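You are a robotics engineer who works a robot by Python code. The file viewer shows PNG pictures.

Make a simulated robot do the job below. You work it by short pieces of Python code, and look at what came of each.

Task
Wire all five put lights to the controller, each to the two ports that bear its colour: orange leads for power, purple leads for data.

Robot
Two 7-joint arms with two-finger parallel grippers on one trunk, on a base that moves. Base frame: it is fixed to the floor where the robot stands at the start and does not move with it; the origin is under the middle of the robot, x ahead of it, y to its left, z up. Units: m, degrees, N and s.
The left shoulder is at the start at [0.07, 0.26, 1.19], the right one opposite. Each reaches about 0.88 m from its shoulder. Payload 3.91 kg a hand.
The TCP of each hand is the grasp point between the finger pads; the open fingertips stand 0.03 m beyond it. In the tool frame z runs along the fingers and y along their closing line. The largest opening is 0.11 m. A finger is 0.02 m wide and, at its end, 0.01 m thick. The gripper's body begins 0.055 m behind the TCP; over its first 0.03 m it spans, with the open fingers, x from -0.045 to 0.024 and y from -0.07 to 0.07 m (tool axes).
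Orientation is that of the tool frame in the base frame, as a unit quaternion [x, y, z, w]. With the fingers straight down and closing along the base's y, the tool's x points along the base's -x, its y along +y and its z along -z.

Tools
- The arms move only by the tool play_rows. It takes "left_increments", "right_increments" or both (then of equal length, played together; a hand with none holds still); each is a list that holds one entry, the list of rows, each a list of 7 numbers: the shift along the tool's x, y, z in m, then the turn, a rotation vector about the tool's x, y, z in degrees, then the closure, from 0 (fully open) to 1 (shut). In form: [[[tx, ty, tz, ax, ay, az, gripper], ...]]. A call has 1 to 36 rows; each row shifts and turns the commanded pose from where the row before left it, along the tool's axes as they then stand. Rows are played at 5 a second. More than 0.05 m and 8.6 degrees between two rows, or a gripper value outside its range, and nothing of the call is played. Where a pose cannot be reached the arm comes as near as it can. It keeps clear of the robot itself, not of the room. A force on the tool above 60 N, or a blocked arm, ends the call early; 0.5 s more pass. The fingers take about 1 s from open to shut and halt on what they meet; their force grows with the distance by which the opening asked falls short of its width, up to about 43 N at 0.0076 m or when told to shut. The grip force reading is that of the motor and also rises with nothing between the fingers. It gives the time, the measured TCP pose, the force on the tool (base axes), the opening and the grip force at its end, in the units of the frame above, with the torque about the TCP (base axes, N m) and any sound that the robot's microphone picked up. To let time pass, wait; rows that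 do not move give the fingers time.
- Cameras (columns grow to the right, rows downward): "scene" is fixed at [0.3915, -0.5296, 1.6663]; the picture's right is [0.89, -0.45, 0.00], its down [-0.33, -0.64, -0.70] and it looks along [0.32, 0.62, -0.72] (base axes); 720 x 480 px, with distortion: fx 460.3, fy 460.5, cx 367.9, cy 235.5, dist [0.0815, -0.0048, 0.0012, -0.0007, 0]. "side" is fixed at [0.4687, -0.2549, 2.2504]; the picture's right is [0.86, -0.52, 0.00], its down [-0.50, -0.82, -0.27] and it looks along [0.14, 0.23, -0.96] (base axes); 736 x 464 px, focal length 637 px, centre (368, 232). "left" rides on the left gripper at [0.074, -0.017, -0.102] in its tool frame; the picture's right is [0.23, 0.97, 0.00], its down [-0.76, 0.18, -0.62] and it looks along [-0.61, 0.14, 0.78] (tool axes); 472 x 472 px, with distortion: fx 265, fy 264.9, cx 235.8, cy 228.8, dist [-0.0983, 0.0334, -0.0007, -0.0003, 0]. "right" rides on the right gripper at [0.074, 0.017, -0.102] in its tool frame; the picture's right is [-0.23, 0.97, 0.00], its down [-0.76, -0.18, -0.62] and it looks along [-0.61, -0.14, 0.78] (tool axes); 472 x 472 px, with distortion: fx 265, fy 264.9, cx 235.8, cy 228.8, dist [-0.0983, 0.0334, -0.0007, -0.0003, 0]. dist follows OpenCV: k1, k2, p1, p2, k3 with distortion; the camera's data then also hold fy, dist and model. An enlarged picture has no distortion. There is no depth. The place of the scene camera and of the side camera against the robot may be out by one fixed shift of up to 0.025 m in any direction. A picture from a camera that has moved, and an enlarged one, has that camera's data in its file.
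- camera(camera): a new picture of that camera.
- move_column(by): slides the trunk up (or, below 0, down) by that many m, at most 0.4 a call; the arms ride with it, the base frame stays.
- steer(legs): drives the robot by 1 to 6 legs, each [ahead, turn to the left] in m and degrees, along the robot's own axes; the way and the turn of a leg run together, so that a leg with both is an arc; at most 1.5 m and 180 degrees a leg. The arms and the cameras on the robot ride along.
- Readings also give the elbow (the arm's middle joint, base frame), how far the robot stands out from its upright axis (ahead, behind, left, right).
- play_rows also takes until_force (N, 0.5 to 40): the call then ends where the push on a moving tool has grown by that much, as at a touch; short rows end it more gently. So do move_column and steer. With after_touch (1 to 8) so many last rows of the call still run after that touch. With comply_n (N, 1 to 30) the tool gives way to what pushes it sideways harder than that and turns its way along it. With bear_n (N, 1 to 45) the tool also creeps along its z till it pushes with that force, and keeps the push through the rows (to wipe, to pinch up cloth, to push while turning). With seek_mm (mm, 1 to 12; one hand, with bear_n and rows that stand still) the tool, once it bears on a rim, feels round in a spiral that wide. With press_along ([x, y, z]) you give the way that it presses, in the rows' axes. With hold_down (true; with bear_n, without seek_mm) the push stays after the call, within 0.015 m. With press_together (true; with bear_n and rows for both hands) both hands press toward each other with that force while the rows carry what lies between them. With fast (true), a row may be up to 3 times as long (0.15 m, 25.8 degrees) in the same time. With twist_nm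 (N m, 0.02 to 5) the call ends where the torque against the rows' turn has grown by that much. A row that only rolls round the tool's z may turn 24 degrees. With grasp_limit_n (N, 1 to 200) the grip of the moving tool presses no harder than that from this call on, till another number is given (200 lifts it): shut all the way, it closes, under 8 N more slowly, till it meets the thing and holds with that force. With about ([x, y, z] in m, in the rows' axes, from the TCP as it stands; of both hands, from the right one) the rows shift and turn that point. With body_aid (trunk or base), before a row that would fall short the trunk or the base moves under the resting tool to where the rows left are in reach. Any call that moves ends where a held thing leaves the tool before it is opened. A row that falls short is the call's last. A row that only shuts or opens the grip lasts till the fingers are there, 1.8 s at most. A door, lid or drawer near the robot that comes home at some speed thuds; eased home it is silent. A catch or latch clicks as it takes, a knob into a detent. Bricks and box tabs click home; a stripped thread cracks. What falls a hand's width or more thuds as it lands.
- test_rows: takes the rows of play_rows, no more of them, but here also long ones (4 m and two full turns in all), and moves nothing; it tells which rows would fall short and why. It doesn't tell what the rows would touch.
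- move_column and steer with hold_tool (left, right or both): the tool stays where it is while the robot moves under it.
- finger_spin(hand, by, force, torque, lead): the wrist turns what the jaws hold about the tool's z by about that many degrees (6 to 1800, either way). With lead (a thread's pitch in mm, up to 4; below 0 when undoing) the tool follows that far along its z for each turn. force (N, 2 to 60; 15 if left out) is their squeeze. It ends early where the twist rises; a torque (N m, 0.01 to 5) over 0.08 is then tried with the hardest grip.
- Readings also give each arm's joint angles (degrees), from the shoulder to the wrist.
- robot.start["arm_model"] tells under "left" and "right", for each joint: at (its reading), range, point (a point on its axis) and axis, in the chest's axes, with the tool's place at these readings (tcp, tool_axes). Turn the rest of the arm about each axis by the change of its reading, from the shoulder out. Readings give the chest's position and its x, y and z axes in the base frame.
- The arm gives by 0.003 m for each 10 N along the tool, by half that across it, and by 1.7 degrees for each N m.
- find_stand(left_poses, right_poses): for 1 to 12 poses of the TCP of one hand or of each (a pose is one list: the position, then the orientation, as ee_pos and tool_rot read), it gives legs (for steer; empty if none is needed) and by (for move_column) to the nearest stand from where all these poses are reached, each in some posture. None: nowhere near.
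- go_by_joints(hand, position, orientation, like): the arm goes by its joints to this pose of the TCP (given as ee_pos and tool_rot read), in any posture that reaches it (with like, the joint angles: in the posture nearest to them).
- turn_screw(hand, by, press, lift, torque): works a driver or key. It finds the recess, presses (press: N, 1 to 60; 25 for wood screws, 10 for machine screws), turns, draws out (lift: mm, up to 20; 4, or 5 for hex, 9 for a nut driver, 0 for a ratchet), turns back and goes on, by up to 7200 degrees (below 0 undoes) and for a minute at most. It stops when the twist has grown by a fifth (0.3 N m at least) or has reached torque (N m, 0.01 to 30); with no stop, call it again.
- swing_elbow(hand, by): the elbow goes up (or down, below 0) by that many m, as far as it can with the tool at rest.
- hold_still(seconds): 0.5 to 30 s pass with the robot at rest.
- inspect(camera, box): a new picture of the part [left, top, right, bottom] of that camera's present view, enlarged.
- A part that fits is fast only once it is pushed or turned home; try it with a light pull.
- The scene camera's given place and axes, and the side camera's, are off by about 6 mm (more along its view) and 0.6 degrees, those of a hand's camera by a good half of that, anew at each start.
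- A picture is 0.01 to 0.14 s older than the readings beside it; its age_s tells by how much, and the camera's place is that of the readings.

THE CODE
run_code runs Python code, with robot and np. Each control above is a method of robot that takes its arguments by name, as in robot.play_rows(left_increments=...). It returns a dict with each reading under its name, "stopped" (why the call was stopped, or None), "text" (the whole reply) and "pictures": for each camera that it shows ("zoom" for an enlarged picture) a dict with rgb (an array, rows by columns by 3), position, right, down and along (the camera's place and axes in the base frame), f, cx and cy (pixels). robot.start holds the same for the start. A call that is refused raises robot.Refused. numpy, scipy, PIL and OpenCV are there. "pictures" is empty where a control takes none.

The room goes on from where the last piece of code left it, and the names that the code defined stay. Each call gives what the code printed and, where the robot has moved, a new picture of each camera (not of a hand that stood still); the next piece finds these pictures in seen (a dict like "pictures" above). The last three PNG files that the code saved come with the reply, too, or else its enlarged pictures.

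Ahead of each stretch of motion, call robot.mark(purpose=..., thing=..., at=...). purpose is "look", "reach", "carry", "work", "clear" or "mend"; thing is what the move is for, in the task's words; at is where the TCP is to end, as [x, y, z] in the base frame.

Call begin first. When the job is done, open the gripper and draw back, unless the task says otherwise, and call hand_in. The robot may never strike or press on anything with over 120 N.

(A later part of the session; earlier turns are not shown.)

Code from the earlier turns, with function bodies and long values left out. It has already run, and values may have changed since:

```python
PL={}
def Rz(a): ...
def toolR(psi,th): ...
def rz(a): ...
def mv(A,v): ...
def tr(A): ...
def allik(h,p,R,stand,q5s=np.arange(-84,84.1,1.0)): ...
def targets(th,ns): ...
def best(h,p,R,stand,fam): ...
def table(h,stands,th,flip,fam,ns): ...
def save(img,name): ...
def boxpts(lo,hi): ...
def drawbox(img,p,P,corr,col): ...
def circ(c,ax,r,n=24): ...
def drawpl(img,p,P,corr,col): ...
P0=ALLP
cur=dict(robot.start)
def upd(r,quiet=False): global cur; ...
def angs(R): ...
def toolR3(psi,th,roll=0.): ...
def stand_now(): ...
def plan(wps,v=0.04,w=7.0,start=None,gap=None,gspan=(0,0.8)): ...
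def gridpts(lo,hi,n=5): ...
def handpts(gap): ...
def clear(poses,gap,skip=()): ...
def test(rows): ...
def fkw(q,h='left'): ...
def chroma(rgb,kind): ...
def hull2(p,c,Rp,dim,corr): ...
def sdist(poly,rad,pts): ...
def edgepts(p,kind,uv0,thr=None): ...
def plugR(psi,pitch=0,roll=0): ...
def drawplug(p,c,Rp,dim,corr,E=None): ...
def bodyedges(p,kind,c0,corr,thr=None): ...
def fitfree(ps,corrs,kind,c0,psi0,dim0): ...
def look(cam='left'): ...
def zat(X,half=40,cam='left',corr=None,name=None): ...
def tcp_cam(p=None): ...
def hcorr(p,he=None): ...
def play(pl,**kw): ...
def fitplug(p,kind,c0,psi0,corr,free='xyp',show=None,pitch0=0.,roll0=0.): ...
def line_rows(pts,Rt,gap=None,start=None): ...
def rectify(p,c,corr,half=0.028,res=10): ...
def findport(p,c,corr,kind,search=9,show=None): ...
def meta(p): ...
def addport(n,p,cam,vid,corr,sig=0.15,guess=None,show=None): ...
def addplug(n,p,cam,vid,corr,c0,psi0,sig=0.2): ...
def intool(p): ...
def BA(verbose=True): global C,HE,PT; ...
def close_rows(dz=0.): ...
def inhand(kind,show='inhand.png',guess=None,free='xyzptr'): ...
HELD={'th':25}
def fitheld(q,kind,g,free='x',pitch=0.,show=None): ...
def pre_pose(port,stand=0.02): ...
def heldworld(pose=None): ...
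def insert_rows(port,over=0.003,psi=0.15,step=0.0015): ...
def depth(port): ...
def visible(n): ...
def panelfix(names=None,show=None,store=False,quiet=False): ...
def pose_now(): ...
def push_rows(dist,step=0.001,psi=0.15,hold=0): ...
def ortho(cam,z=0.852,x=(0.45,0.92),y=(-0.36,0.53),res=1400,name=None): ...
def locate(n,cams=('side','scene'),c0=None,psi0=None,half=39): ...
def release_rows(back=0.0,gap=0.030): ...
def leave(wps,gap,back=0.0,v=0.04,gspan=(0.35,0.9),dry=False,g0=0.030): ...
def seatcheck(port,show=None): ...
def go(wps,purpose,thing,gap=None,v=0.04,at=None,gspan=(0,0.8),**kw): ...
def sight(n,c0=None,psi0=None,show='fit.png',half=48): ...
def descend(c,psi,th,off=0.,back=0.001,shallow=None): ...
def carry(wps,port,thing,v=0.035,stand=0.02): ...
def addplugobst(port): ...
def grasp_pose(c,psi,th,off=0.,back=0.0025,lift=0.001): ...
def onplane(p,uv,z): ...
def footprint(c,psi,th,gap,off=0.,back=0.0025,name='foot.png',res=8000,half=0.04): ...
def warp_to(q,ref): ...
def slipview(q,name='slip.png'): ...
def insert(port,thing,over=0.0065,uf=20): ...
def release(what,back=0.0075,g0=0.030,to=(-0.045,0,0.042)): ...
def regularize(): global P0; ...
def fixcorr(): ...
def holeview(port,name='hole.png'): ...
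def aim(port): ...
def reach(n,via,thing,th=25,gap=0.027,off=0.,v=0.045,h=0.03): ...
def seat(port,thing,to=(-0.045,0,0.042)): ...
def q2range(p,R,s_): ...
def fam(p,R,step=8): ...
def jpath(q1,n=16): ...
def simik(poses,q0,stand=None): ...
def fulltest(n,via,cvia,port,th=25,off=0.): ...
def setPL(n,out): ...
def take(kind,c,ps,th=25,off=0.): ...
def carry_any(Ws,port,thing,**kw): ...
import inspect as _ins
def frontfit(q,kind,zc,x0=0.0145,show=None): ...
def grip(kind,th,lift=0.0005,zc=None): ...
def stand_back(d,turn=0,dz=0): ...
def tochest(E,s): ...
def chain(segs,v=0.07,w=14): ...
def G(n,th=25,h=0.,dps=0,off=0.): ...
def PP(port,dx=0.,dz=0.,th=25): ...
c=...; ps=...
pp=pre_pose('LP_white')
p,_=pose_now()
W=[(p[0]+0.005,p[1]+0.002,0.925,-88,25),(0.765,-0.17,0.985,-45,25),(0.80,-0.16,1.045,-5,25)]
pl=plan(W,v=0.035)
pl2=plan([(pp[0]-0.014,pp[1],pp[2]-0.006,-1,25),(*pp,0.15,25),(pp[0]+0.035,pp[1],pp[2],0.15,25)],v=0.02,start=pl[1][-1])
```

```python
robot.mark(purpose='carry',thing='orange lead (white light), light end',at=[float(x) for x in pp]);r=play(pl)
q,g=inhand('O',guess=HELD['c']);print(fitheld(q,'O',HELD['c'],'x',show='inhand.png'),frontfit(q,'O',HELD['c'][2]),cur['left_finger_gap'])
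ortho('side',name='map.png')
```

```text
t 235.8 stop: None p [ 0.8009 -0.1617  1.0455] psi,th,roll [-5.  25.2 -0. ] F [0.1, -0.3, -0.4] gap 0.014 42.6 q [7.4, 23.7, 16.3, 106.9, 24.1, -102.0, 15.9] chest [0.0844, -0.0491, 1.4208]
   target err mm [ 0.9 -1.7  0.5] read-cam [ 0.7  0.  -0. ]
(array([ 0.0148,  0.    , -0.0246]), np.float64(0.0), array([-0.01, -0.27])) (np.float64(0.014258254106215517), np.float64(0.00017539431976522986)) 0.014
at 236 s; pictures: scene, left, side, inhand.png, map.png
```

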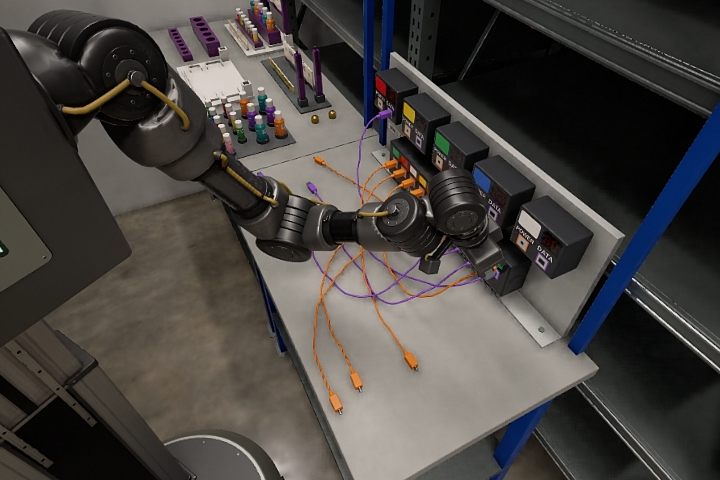

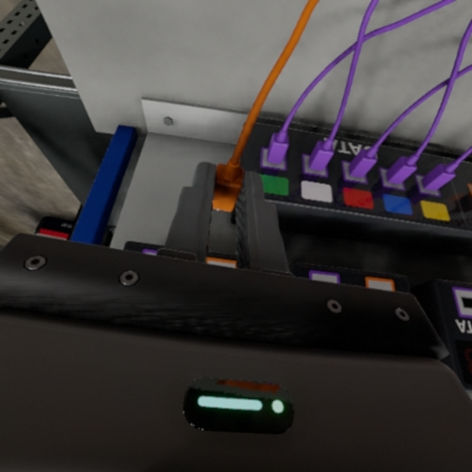

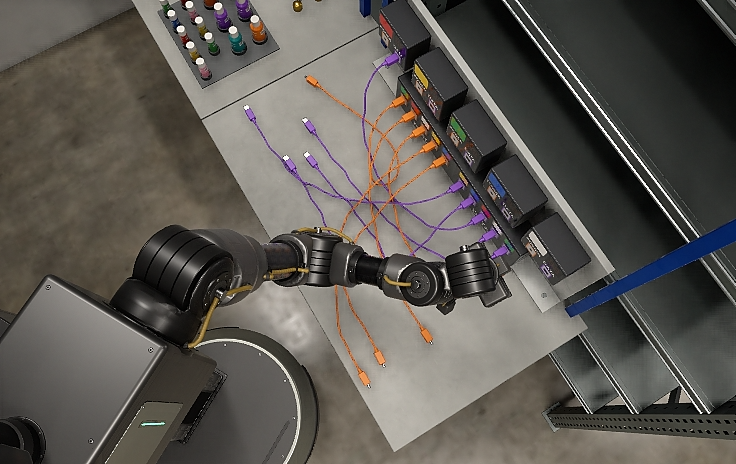

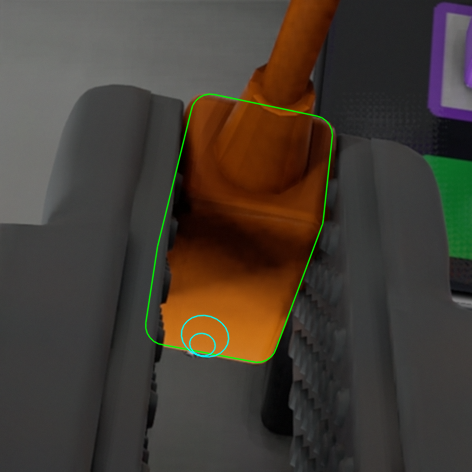

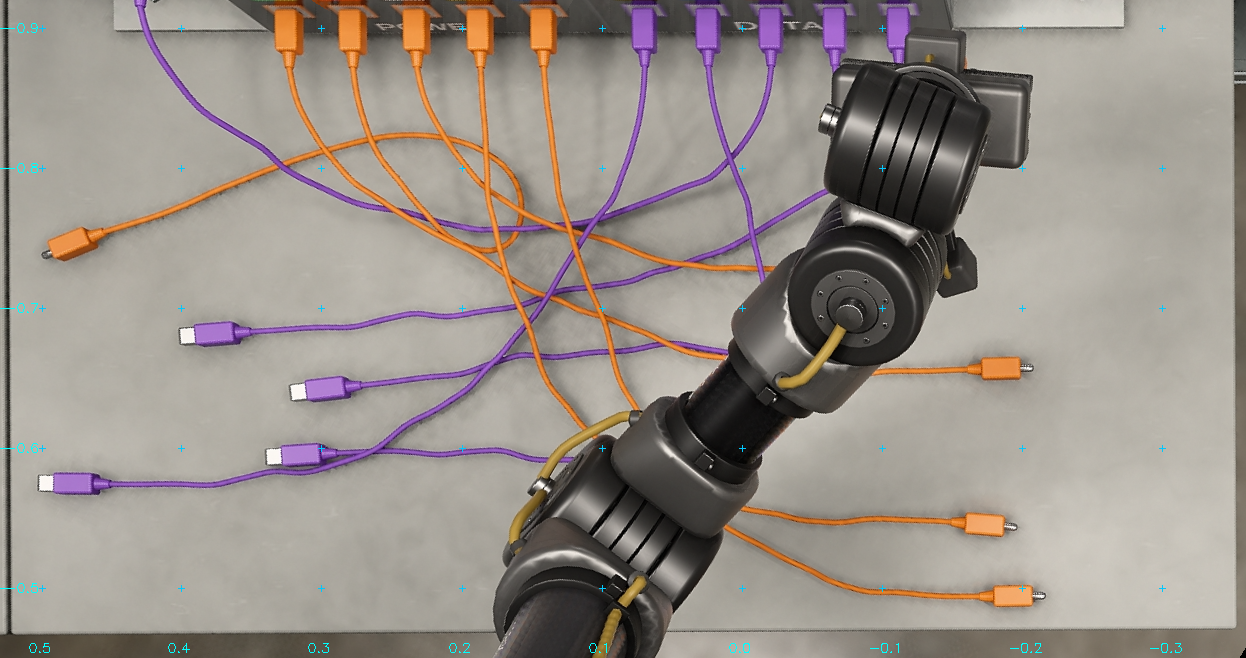

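```python
HELD['c']=np.array([0.0149,0,-0.0246]);pp=pre_pose('LP_white')
pl=plan([(pp[0]-0.012,pp[1],pp[2]-0.005,-1,25),(*pp,0.15,25)],v=0.012)
t=test(pl[0]);assert 'every row' in t,t
r=play(pl,until_force=6);aim('LP_white')
```

```text
t 238.0 stop: None p [ 0.832  -0.1589  1.0749] psi,th,roll [-0.  25.1  0. ] F [-0.6, -0.9, 0.0] gap 0.0137 42.6 q [12.0, 27.9, 15.8, 103.3, 24.0, -105.6, 19.4] chest [0.0846, -0.049, 1.4208]
   target err mm [ 0.1 -0.4  0.7] read-cam [-0.3  0.1 -0.1]
   fix ['LP_white', 'LD_white', 'LD_blue', 'LP_blue', 'CD_green', 'CD_white', 'CD_red'] dTCP mm [-1.22 -0.66 -0.86] rot [ 0.14 -0.14  0.11] res [ 0.4  0.2 -1.2  0.2 -0.4 -0.7  0.2 -2.   0.3  0.4 -0.1  0.3  1.1  0.9]
   tip - port mm [-20.73  -1.01   0.04] F [-0.6, -0.9, 0.0] T [0.01, 0.0, 0.03]
at 238 s; pictures: scene, left, side, slip.png
```

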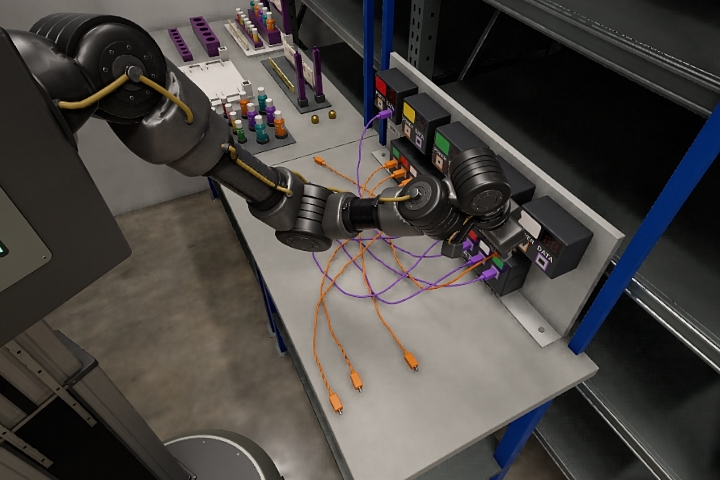

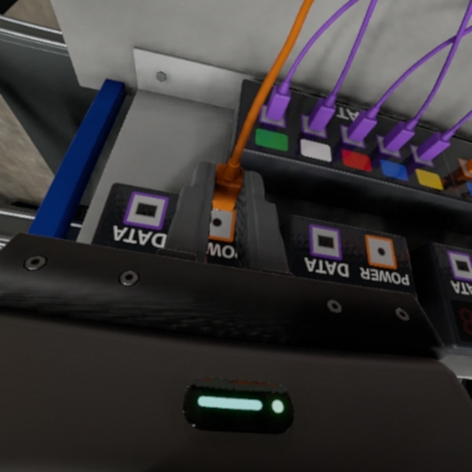

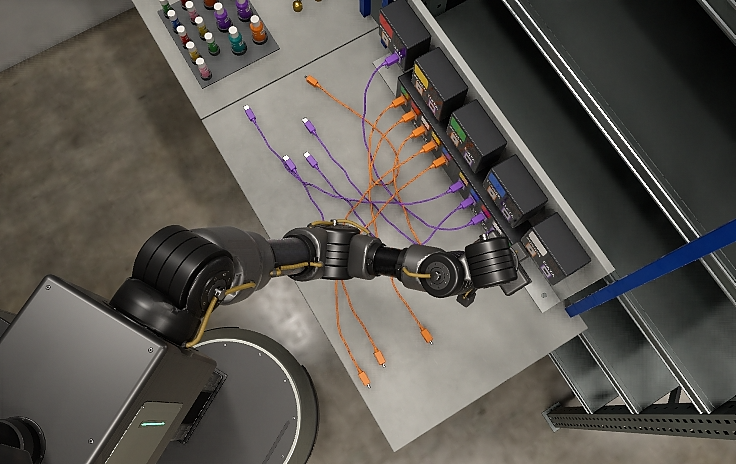

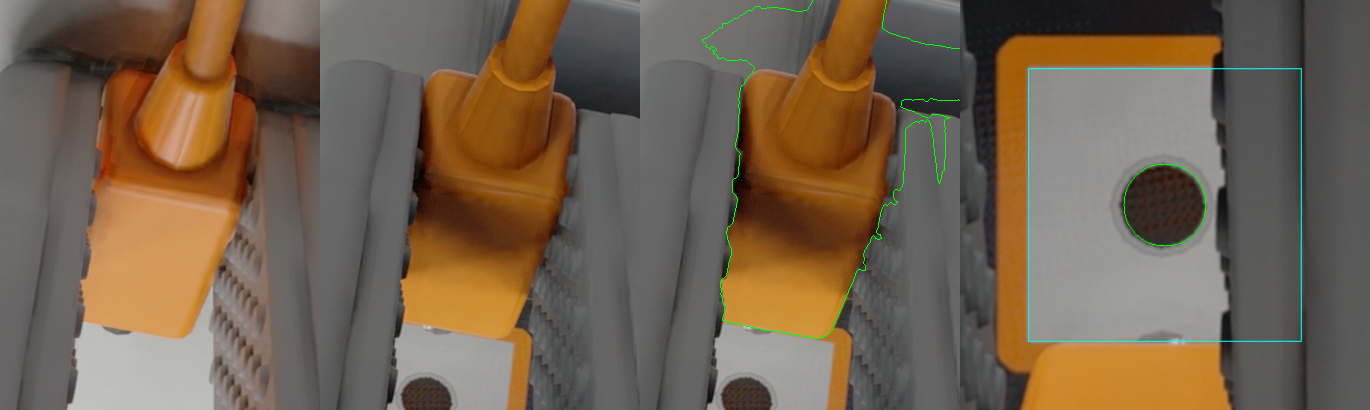

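```python
def seatL(port,thing,to=(-0.036,0,0.03)):
    pl=insert_rows(P0[port],over=0.0065,step=0.002);t=test(pl[0]);assert 'every row' in t,t
    pe,Re=pl[1][-4];a=angs(Re);b=plan([(*(pe+np.array(to)*[0.35,0.1,0.55]),a[0],a[1]),(*(pe+to),a[0],a[1])],start=(pe,Re),v=0.03);t=test(pl[0][:-3]+b[0]);assert 'every row' in t,t
    seat(port,thing,to=to)
seatL('LP_white','orange lead (white light), light end')
ortho('side',name='map.png')
```

```text
t 240.9 stop: None p [ 0.861  -0.1577  1.0752] psi,th,roll [ 0.1 24.4  0. ] F [-9.1, -1.8, -1.3] gap 0.0137 43.4 q [16.1, 27.5, 19.0, 96.6, 23.0, -102.9, 15.0] chest [0.0816, -0.0478, 1.4192]
   | heard: snap
   target err mm [-4.8  0.6  1.2] read-cam [-0.6  0.2  0.4]
   tip - port mm [ 8.92  0.5  -0.27] F [-9.1, -1.8, -1.3] T [-0.01, 0.27, -0.04]
t 243.2 stop: None p [ 0.8215 -0.1565  1.1036] psi,th,roll [ 0.  24.8 -0.3] F [-0.1, 1.0, 0.5] gap 0.0266 0.1 q [12.5, 29.7, 15.7, 107.8, 23.5, -111.3, 20.5] chest [0.0834, -0.0483, 1.4198]
   target err mm [-1.5  1.7 -0.5] read-cam [0.4 0.1 0.1]
at 243 s; pictures: scene, left, side, slip.png, seat.png, map.png
```

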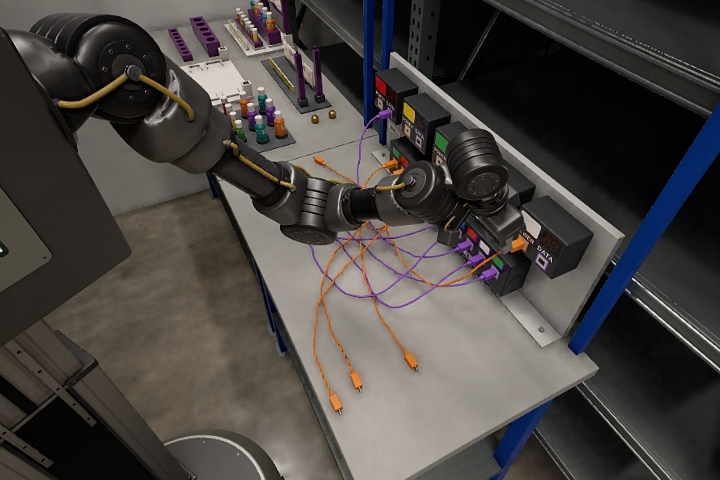

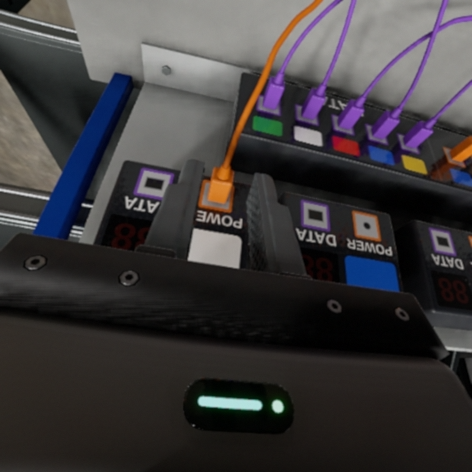

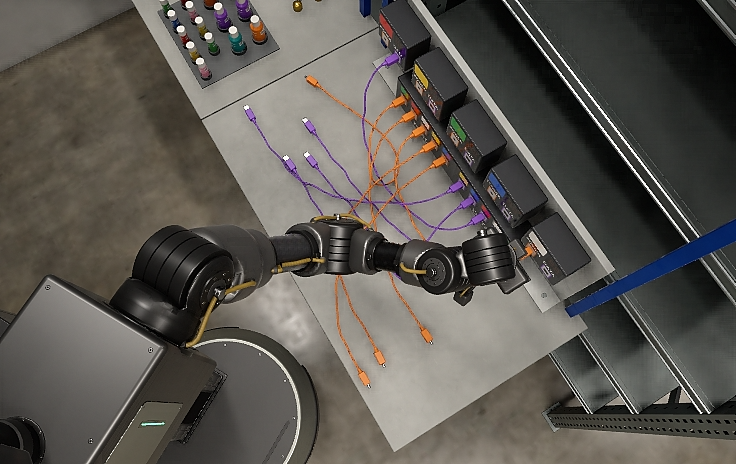

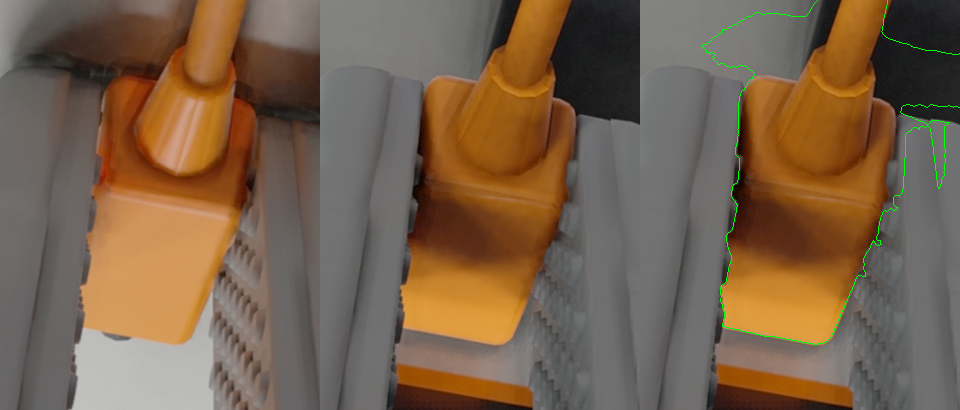

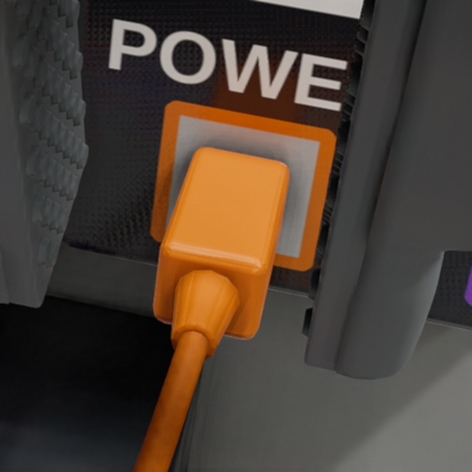

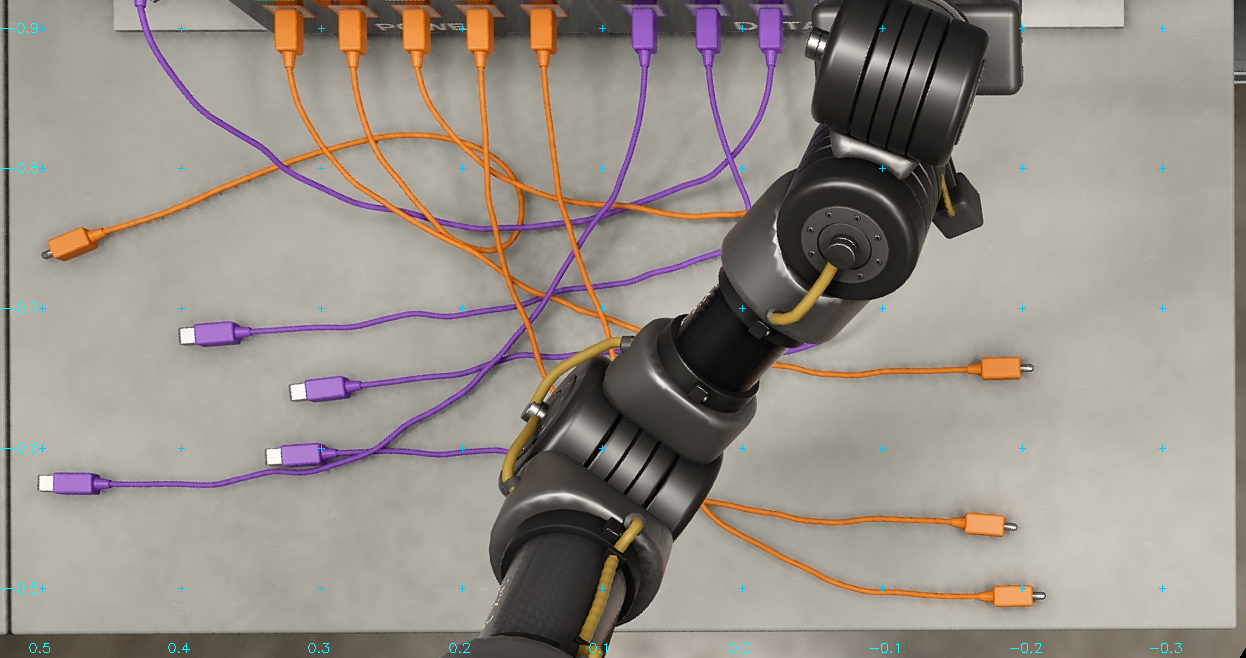

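```python
def tshort(rows): 
    t=test(rows[:36]);return t[:230]
for th in (25,15):
  for via in ([(0.80,-0.215,1.095,-3,25),(0.76,-0.25,1.0,-15,25),(0.58,-0.24,0.96,-70,th)],
            [(0.80,-0.215,1.095,0,25),(0.75,-0.25,1.0,0,25),(0.56,-0.24,0.95,-20,th)],
            [(0.80,-0.215,1.095,-10,25),(0.76,-0.25,1.0,-60,25),(0.6,-0.24,0.96,-88,th)]):
    rows,poses,ends=chain([via+[G('O1R',th,h=0.05),G('O1R',th)],[G('O1R',th,h=0.05),(0.62,-0.14,0.96,-50,th),(0.76,-0.04,1.01,-10,th),PP('LP_blue',-0.05,-0.01,th),PP('LP_blue',0.005,0,th)]])
    print(th,ends,tshort(rows))
```

```text
25 [10, 19] left hand would fall short: row 7, 9, 10, 16 (row 7: the arm would meet the robot's body; short by 0.009 m and 2.0 degrees; another posture of the arm reaches the last pose; with body_aid the robot looks for a place from which the
25 [11, 20] left hand would fall short: row 8, 10, 11, 18 (row 8: the arm would meet the robot's body; short by 0.008 m and 6.0 degrees; another posture of the arm reaches the last pose; with body_aid the robot looks for a place from which th
25 [11, 20] left hand would fall short: row 7, 10, 11, 17 (row 7: the arm would meet the robot's body; short by 0.053 m and 8.0 degrees; another posture of the arm reaches the last pose; with body_aid the robot looks for a place from which th
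15 [10, 19] left hand would fall short: row 10, 14, 15, 16, 17, 18, 19 (row 10: the arm would meet the robot's body; short by 0.022 m and 1.0 degrees; another posture of the arm reaches the last pose; with body_aid the robot looks for a place
15 [11, 20] left hand would fall short: row 11, 15, 16, 17, 18, 19, 20 (row 11: the arm would meet the robot's body; short by 0.005 m and 0.0 degrees; another posture of the arm reaches the last pose; with body_aid the robot looks for a place
15 [11, 20] left hand would fall short: row 7, 15, 16, 17, 18, 19, 20 (row 7: the arm would meet the robot's body; short by 0.008 m and 1.0 degrees; another posture of the arm reaches the last pose; with body_aid the robot looks for a place f
at 243 s; pictures: scene, side
```

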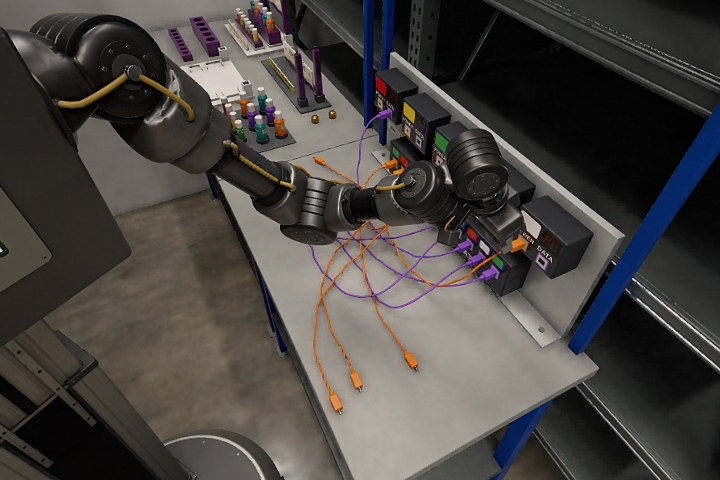

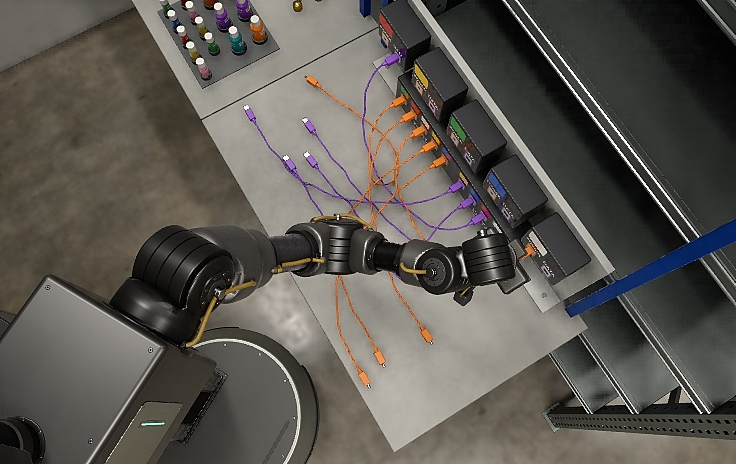

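```python
def shifted(segs,d):
    h=np.radians(stand_now()[2]);D=-d*np.array([np.cos(h),np.sin(h),0,0,0])
    return [[tuple(np.array(w,float)-D) for w in W] for W in segs],D
for d in (0.08,0.12,0.16):
  for via in ([(0.72,-0.1,1.05,-10,25),(0.58,-0.17,0.97,-65,25)],[(0.72,-0.1,1.04,0,25),(0.56,-0.17,0.96,-30,25)]):
    th=25
    segs=[via+[G('O1R',th,h=0.05),G('O1R',th)],[G('O1R',th,h=0.05),(0.62,-0.14,0.96,-50,th),(0.76,-0.04,1.01,-10,th),PP('LP_blue',-0.05,-0.01,th),PP('LP_blue',0.005,0,th)],[PP('LP_blue',-0.04,0.03,th)]]
    S,D=shifted(segs,d);rows,poses,ends=chain(S)
    print(d,(pose_now()[0]+D[:3]).round(3),ends,tshort(rows))
```

```text
0.08 [ 0.782 -0.087  1.104] [9, 18, 21] left hand would fall short: row 7, 8, 9, 16 (row 7: the arm would meet the robot's body; short by 0.047 m and 12.0 degrees; another posture of the arm reaches the last pose; with body_aid the robot looks for a place from which the
0.08 [ 0.782 -0.087  1.104] [10, 19, 22] left hand would fall short: row 8, 9, 10, 17 (row 8: the arm would meet the robot's body; short by 0.019 m and 14.0 degrees; another posture of the arm reaches the last pose; with body_aid the robot looks for a place from which th
0.12 [ 0.762 -0.052  1.104] [9, 18, 21] left hand would fall short: row 7, 8, 9, 10, 19 (row 7: the arm would meet the robot's body; short by 0.032 m and 8.0 degrees; another posture of the arm reaches the last pose; with body_aid the robot looks for a place from which 
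0.12 [ 0.762 -0.052  1.104] [10, 19, 22] left hand would fall short: row 7, 9, 10, 11, 21 (row 7: the arm would meet the robot's body; short by 0.003 m and 2.0 degrees; another posture of the arm reaches the last pose; with body_aid the robot looks for a place from which
0.16 [ 0.743 -0.017  1.104] [9, 18, 21] left hand would fall short: row 7, 8, 9, 10, 20 (row 7: the arm would meet the robot's body; short by 0.046 m and 12.0 degrees; another posture of the arm reaches the last pose; with body_aid the robot looks for a place from which
0.16 [ 0.743 -0.017  1.104] [10, 19, 22] left hand would fall short: row 8, 11, 12 (row 8: the arm would meet the robot's body; short by 0.004 m and 3.0 degrees; another posture of the arm reaches the last pose; with body_aid the robot looks for a place from which the ro
at 243 s; pictures: scene, side
```

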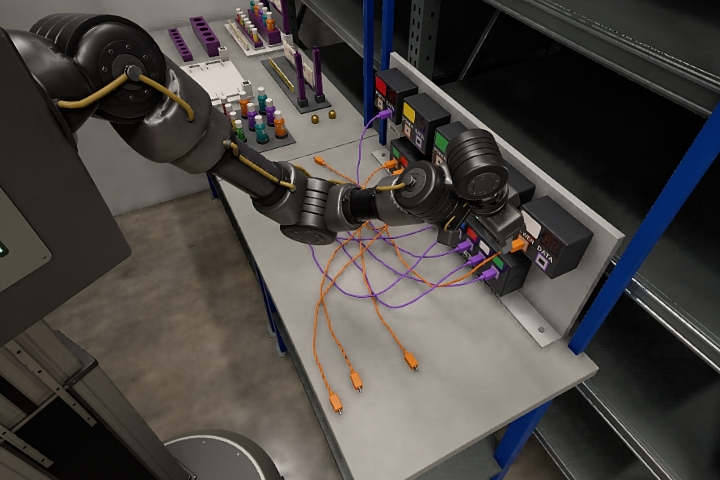

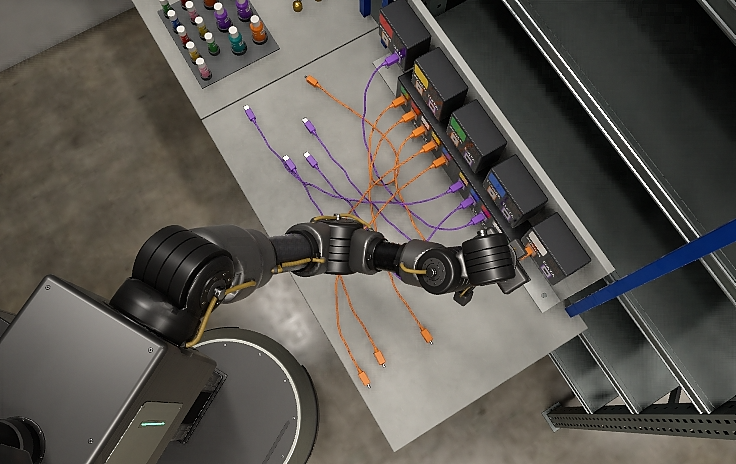

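```python
import re
def short(rows):
    t=test(rows[:36])
    if 'every row' in t: return 'OK'
    return re.sub(r'left hand would fall short: |\(1 is at the shoulder\)|; another posture.*|; with body_aid.*','',t)[:130]
for d in (0,0.12):
  for th in (20,25):
    for k,via in enumerate(([(0.80,-0.215,1.095,0,25),(0.75,-0.25,1.0,0,25),(0.56,-0.24,0.95,-20,th)] if d==0 else [(0.72,-0.1,1.04,0,25),(0.56,-0.17,0.96,-30,25)],
         [(0.80,-0.215,1.095,0,25),(0.75,-0.25,1.0,0,25),(0.5,-0.24,0.95,0,th)] if d==0 else [(0.72,-0.1,1.04,0,25),(0.5,-0.17,0.95,0,25)])):
        segs=[via+[G('O1R',th,h=0.04,dps=20),G('O1R',th,dps=20)],[G('O1R',th,h=0.04,dps=20),(0.62,-0.14,0.95,-40,th),(0.78,-0.04,1.0,-10,th),PP('LP_blue',-0.04,-0.01,th),PP('LP_blue',0.005,0,th)],[PP('LP_blue',-0.03,0.025,th)]]
        S,D=shifted(segs,d);rows,poses,ends=chain(S,v=0.06,w=12)
        print(d,th,k,ends,short(rows))
np.set_printoptions(linewidth=200)
pg,Rg=grasp_pose(*PL['O1R'],25,lift=0);fam(pg+[0,0,0.04],Rg,6)
```

```text
0 20 0 [11, 21, 24] row 10, 11, 12, 17, 18, 19, 20, 21, 22, 23, 24 (row 10: the arm would meet the robot's body; short by 0.018 m and 6.0 degrees
0 20 1 [13, 23, 26] row 12, 13, 14, 15, 19, 21, 22, 23, 24, 25, 26 (row 12: the arm would meet the robot's body; short by 0.012 m and 6.0 degrees
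0 25 0 [11, 21, 24] OK
0 25 1 [13, 23, 26] OK
0.12 20 0 [10, 20, 23] OK
0.12 20 1 [12, 22, 25] OK
0.12 25 0 [10, 20, 23] OK
0.12 25 1 [12, 22, 25] OK
[[ -16.38   19.35   12.75  123.33  -84.    -55.46   59.3     0.      0.42    0.15    1.07    0.55   -0.05    1.12]
 [ -17.1    23.83    7.88  123.59  -78.    -54.59   60.25    6.      0.45    0.16    1.08    0.55   -0.05    1.12]
 [ -17.4    28.43    2.82  123.83  -72.    -53.77   61.33   12.      0.47    0.17    1.09    0.55   -0.05    1.12]
 [ -17.21   33.12   -2.52  124.05  -66.    -53.01   62.53   18.      0.49    0.18    1.11    0.55   -0.05    1.12]
 [ -16.44   37.84   -8.23  124.25  -60.    -52.3    63.82   19.75    0.52    0.18    1.12    0.55   -0.05    1.13]
 [ -14.98   42.52  -14.46  124.43  -54.    -51.67   65.18   19.57    0.54    0.18    1.14    0.55   -0.05    1.13]
 [ -12.64   47.09  -21.4   124.59  -48.    -51.1    66.61   19.41    0.56    0.18    1.15    0.55   -0.05    1.13]
 [  -9.2    51.44  -29.31  124.73  -42.    -50.59   68.08   19.27    0.59    0.17    1.17    0.55   -0.06    1.13]
 [  -4.38   55.46  -38.49  124.85  -36.    -50.15   69.6    19.15    0.61    0.16    1.19    0.55   -0.06    1.13]
 [   2.14   58.94  -49.28  124.95  -30.    -49.78   71.14   19.05    0.63    0.15    1.21    0.55   -0.06    1.13]
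 [  10.56   61.67  -61.9   125.03  -24.    -49.48   72.71   18.97    0.65    0.13    1.22    0.55   -0.06    1.13]
 [  20.75   63.38  -76.24  125.09  -18.    -49.25   74.3    18.91    0.66    0.11    1.24    0.55   -0.06    1.13]
 [  31.98   63.85  -91.6   125.14  -12.    -49.08   75.89   18.86    0.68    0.09    1.25    0.55   -0.06    1.13]
 [  43.05   63.01 -106.8   125.17   -6.    -48.98   77.5    18.83    0.69    0.07    1.27    0.55   -0.06    1.13]
 [  52.83   60.96 -120.73  125.18    0.    -48.95   79.11   18.82    0.7     0.04    1.28    0.55   -0.06    1.14]
 [  60.75   57.96 -132.85  125.17    6.    -48.98   80.72   14.15    0.7     0.01    1.29    0.55   -0.07    1.14]
 [  66.82   54.26 -143.19  125.14   12.    -49.08   82.32    3.81    0.7    -0.02    1.3     0.55   -0.07    1.14]
 [  -8.29  -22.04   25.59  124.34   57.    -96.55 -115.51    0.96    0.22   -0.02    1.06    0.42   -0.13    1.1 ]
 [  -9.31  -19.19   21.6   124.15   63.    -96.97 -116.84    3.81    0.23   -0.01    1.06    0.42   -0.14    1.1 ]
 [ -10.14  -16.2    17.68  123.94   69.    -97.44 -118.08    6.8     0.24    0.      1.05    0.43   -0.14    1.1 ]
 [ -10.78  -13.08   13.78  123.71   75.    -97.98 -119.22    9.      0.26    0.01    1.05    0.43   -0.14    1.1 ]
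 [ -11.23   -9.82    9.88  123.46   81.    -98.59 -120.24    3.      0.27    0.03    1.05    0.43   -0.14    1.1 ]]
at 243 s; pictures: scene, side
```

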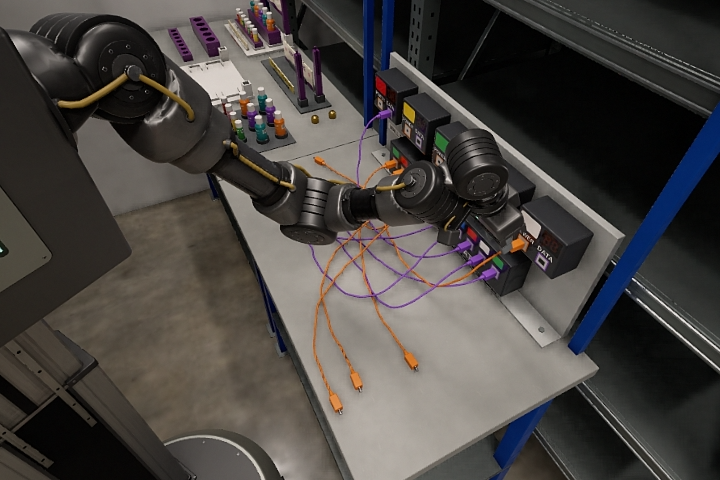

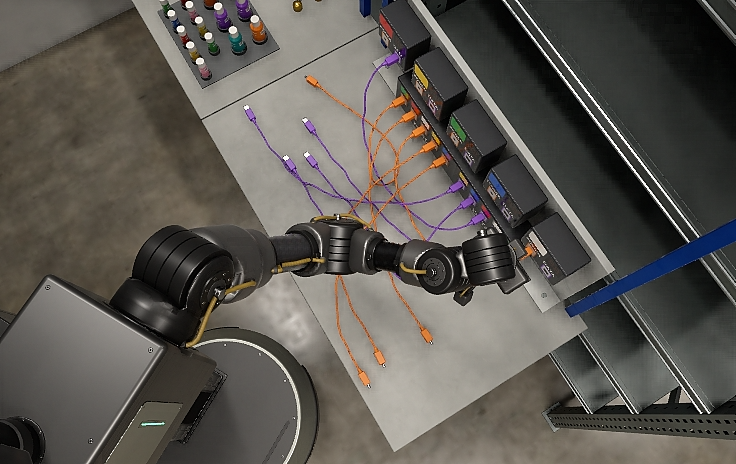

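```python
def reachY(n,via,thing,dps=0,th=25,gap=0.027,off=0.,v=0.045,h=0.03,half=0.04):
    W=[tuple(w) for w in via]+[G(n,th,h+0.025,dps,off),G(n,th,h,dps,off)]
    go(W,'reach',thing,gap=gap,at=G(n,th,0,dps,off)[:3],v=v)
    s1,s2=sight(n,show=None);ps=(s1[1][0]+s2[1][0])/2+dps;footprint(s1[0],ps,th,gap,off,half=half,res=int(320/half));return s1[0],ps
via=[(0.80,-0.215,1.095,0,25),(0.75,-0.25,1.0,0,25),(0.56,-0.24,0.95,-20,25)]
a=plan(via+[G('O1R',25,0.055,20),G('O1R',25,0.03,20)],v=0.045);b=plan([G('O1R',25,-0.004,20)],v=0.008,start=a[1][-1])
print(len(a[0]),short(a[0]+b[0]))
assert short(a[0]+b[0])=='OK'
c,ps=reachY('O1R',via,'orange lead (blue light), light end',dps=20,gap=0.033);print(c,ps)
ortho('side',name='map.png')
```

```text
16 row 14, 15, 16, 17, 18, 19, 20, 21 (row 14: the arm would meet the robot's body; short by 0.011 m and 6.0 degrees
Traceback (most recent call last):
  File "code120", line 8, in <module>
    assert short(a[0]+b[0])=='OK'
           ^^^^^^^^^^^^^^^^^^^^^^
AssertionError
at 243 s; pictures: scene, side
```

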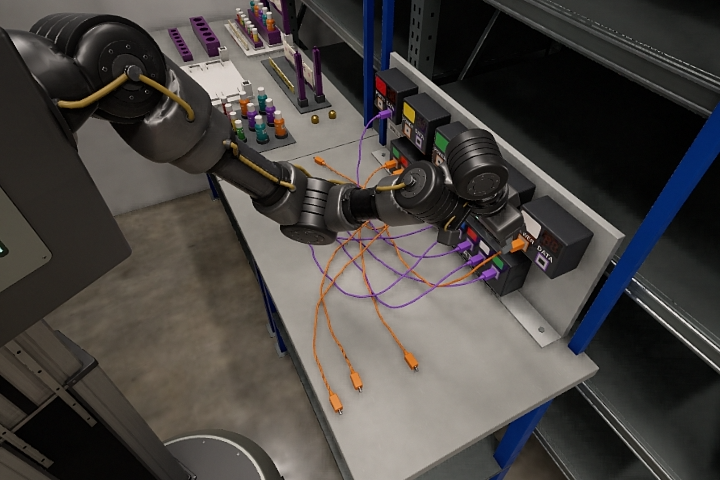

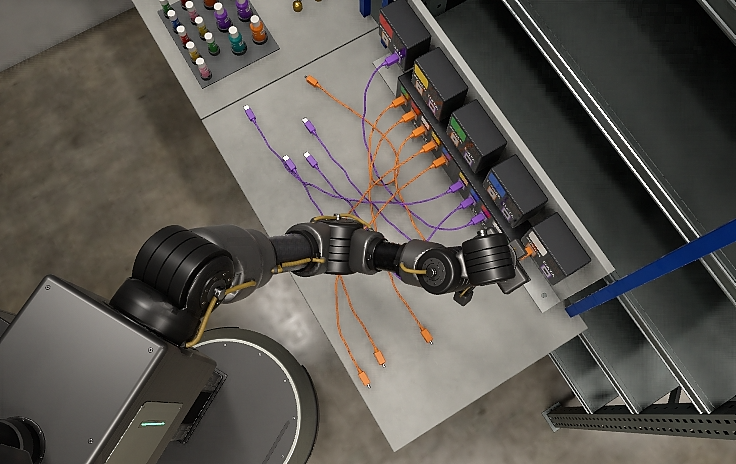

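```python
def arcstand(d,turn):
    bx,by,hd,cz=stand_now();t=np.radians(turn);ch=-d*(np.sinc(t/2/np.pi));h=np.radians(hd+turn/2);return (bx+ch*np.cos(h),by+ch*np.sin(h),hd+turn,cz)
def asif(W,s):
    s0=stand_now();R=Rz(s0[2]-s[2]);return [(*(R@(np.array(w[:3])-[s[0],s[1],0])+[s0[0],s0[1],0]),w[3]+s0[2]-s[2],w[4]) for w in W]
def handafter(s):
    s0=stand_now();R=Rz(s[2]-s0[2]);return R@(pose_now()[0]-[s0[0],s0[1],0])+[s[0],s[1],0]
for d,turn in ((0.12,0),(0.16,0),(0.12,-10),(0.16,-10),(0.2,-10),(0.16,-20),(0.2,-20)):
    s=arcstand(d,turn);h=handafter(s);out=[]
    for dps in (0,10,20):
        via=[(h[0]-0.05,h[1]-0.04,1.04,turn,25),(0.54,-0.18,0.96,-30,25)]
        a=plan(asif(via+[G('O1R',25,0.055,dps),G('O1R',25,0.03,dps)],s),v=0.045);b=plan(asif([G('O1R',25,-0.006,dps)],s),v=0.008,start=a[1][-1])
        out.append(short(a[0]+b[0])[:40])
    print(d,turn,np.round(s,3),h.round(3),out)
```

```text
0.12 0 [  0.024   0.056 -60.5     1.42 ] [ 0.762 -0.052  1.104] ['row 13, 16, 17, 18, 19, 20, 21, 22 (row ', 'row 14, 15, 16, 17, 18, 19, 20 (row 14: ', 'OK']
0.16 0 [  0.005   0.091 -60.5     1.42 ] [ 0.743 -0.017  1.104] ['row 15, 16, 17, 18, 19, 20, 21, 22 (row ', 'OK', 'OK']
0.12 -10 [  0.034   0.061 -70.5     1.42 ] [ 0.742 -0.174  1.104] ['row 15, 18, 19, 20 (row 15: the arm woul', 'row 11, 13, 14, 15, 16, 17, 18, 19, 20 (', 'row 11, 12, 13, 14, 15, 16, 17, 18 (row ']
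0.16 -10 [  0.017   0.097 -70.5     1.42 ] [ 0.725 -0.138  1.104] ['row 11, 15, 17, 18, 19, 20 (row 11: the ', 'row 13, 14, 15, 16, 17, 18, 19, 20 (row ', 'OK']
0.2 -10 [  0.001   0.133 -70.5     1.42 ] [ 0.709 -0.101  1.104] ['row 12, 14, 15, 16, 17, 18, 19, 20 (row ', 'OK', 'OK']
0.16 -20 [  0.03    0.102 -80.5     1.42 ] [ 0.687 -0.252  1.104] ['row 17, 18, 19, 20 (row 17: the arm woul', 'row 11, 13, 14, 15, 16, 17, 18 (row 11: ', 'row 10, 12, 13, 14, 15, 16, 17 (row 10: ']
0.2 -20 [  0.017   0.139 -80.5     1.42 ] [ 0.674 -0.215  1.104] ['row 11, 15, 16, 17, 18, 19, 20 (row 11: ', 'row 10, 13, 14, 15, 16, 17, 18 (row 10: ', 'OK']
at 243 s; pictures: scene, side
```

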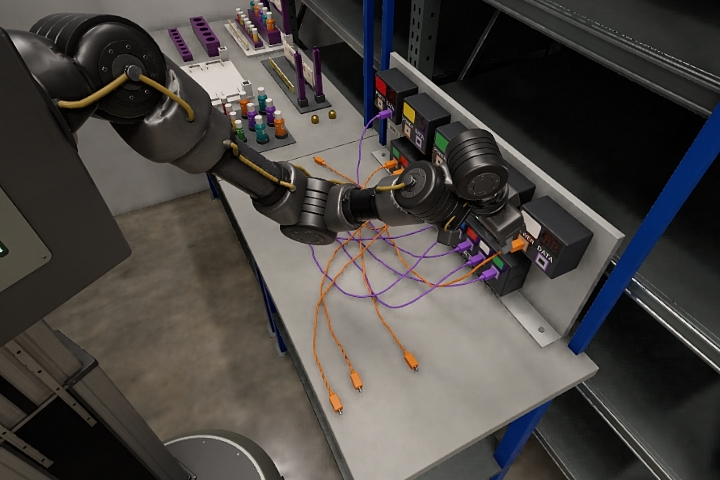

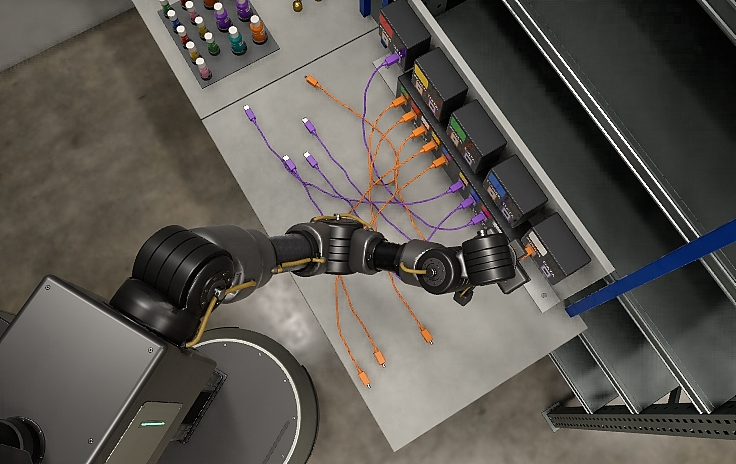

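```python
s=arcstand(0.14,0);h=handafter(s);ok=[]
for dps in (14,18):
    via=[(h[0]-0.05,h[1]-0.04,1.04,0,25),(0.54,-0.18,0.96,-30,25)]
    a=plan(asif(via+[G('O1R',25,0.055,dps),G('O1R',25,0.03,dps)],s),v=0.045);b=plan(asif([G('O1R',25,-0.006,dps)],s),v=0.008,start=a[1][-1]);ok.append(short(a[0]+b[0]))
print(ok)
o=allik('left',np.array(PP('LD_white',0.006)[:3]),toolR(0,25),s);print(len(o),o[o[:,7].argmax()].round(1))
assert ok[1]=='OK'
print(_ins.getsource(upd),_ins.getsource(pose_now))
robot.mark(purpose='reach',thing='orange lead (blue light), light end',at=[float(x) for x in G('O1R',25,0,18)[:3]])
r=robot.steer(legs=[[-0.14,0]]);look();upd(r);print(stand_now(),pose_now()[0])
panelfix()
```

```text
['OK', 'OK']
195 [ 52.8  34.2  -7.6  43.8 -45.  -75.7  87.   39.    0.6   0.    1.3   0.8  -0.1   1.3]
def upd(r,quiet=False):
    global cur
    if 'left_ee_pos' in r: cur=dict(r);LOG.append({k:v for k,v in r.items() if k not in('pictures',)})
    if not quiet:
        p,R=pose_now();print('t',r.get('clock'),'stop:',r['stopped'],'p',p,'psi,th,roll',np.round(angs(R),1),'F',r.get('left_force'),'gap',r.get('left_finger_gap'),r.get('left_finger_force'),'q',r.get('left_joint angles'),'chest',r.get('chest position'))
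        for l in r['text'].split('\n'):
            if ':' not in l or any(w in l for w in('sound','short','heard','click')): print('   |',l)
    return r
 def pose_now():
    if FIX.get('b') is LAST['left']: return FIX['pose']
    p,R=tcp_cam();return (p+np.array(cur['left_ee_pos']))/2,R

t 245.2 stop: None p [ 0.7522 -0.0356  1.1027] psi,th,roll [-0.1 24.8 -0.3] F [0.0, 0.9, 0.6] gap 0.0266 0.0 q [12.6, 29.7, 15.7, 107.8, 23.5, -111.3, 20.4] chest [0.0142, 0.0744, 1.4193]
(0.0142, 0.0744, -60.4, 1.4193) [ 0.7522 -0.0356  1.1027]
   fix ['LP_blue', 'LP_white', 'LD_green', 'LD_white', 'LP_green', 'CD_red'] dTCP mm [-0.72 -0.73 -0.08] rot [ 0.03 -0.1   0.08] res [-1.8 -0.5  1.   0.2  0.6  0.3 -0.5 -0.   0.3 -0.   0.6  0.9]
at 245 s; pictures: scene, right, left, side, 883_zoom.png, 884_zoom.png, 885_zoom.png
```

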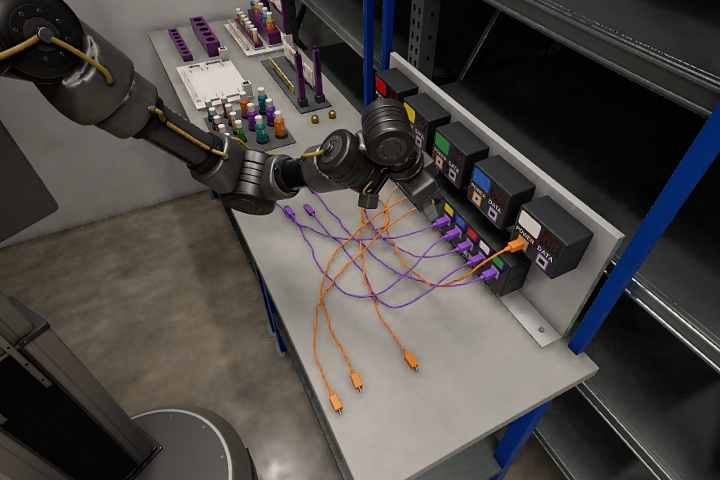

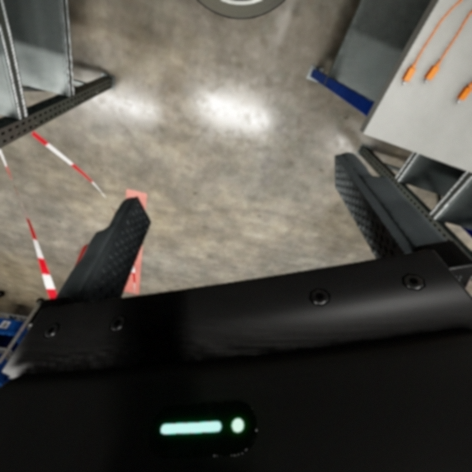

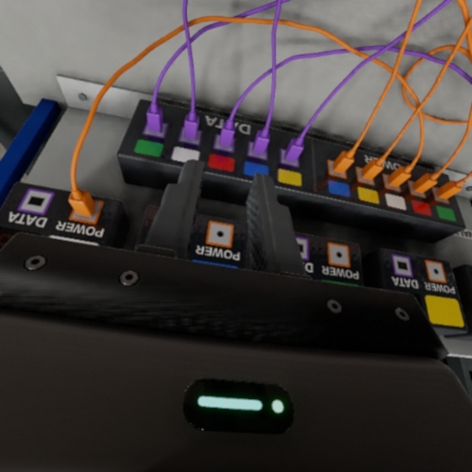

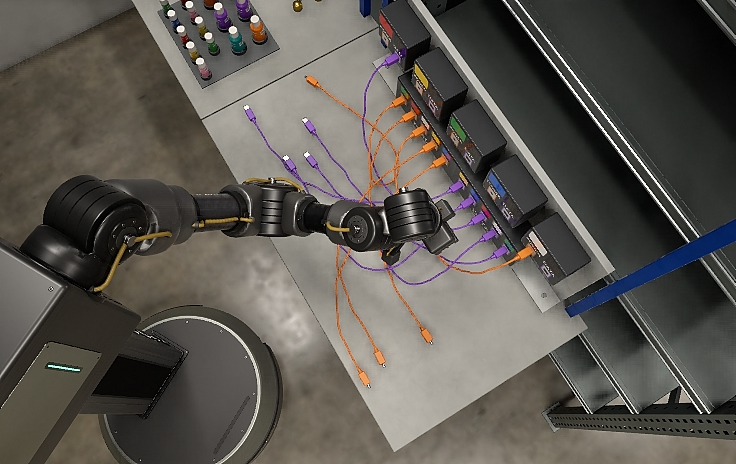

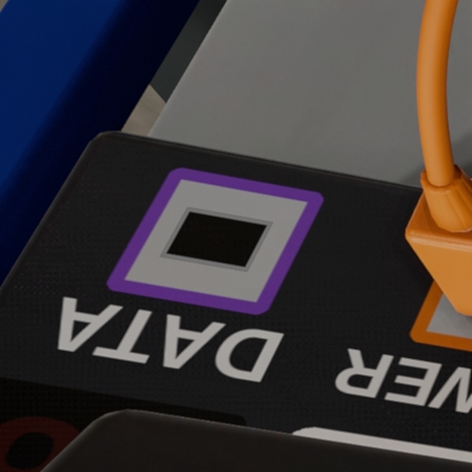

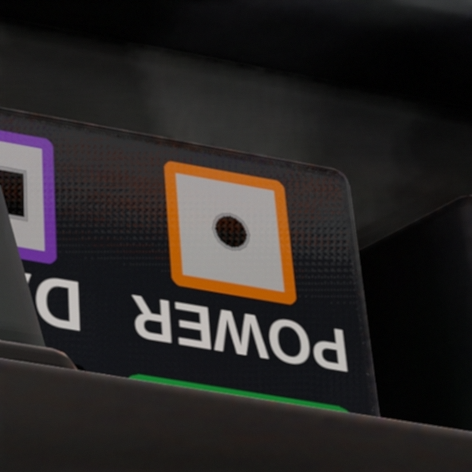

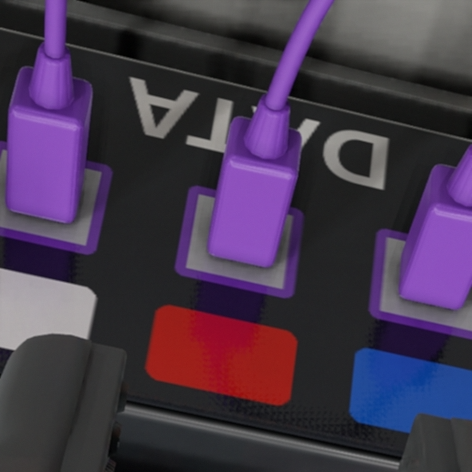

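```python
h=pose_now()[0];via=[(h[0]-0.05,h[1]-0.04,1.04,0,25),(0.54,-0.18,0.96,-30,25)]
a=plan(via+[G('O1R',25,0.055,17),G('O1R',25,0.03,17)],v=0.045);b=plan([G('O1R',25,-0.006,17)],v=0.008,start=a[1][-1]);t=short(a[0]+b[0]);assert t=='OK',t
c,ps=reachY('O1R',via,'orange lead (blue light), light end',dps=17,gap=0.032);print(c,ps)
ortho('side',name='map.png')
```

```text
clear [('fing-table', 0.0298), ('rail-table', 0.1011)]
t 249.4 stop: None p [ 0.4881 -0.1768  0.9125] psi,th,roll [-71.2  25.1  -0.3] F [-0.2, 0.1, 0.0] gap 0.0317 0.1 q [1.4, -7.4, 29.0, 106.0, -58.9, -79.4, 19.1] chest [0.0134, 0.0759, 1.4199]
   target err mm [-1.8  2.3  1.1] read-cam [ 0.2 -0.4  0.7]
   sight O1R [ 0.4934 -0.1925  0.857 ] -90.7 0.19 | free z [ 0.492  -0.1894  0.8597] -88.8 0.07
[ 0.4934 -0.1925  0.857 ] -72.77813952023615
at 249 s; pictures: scene, left, side, foot.png, map.png
```

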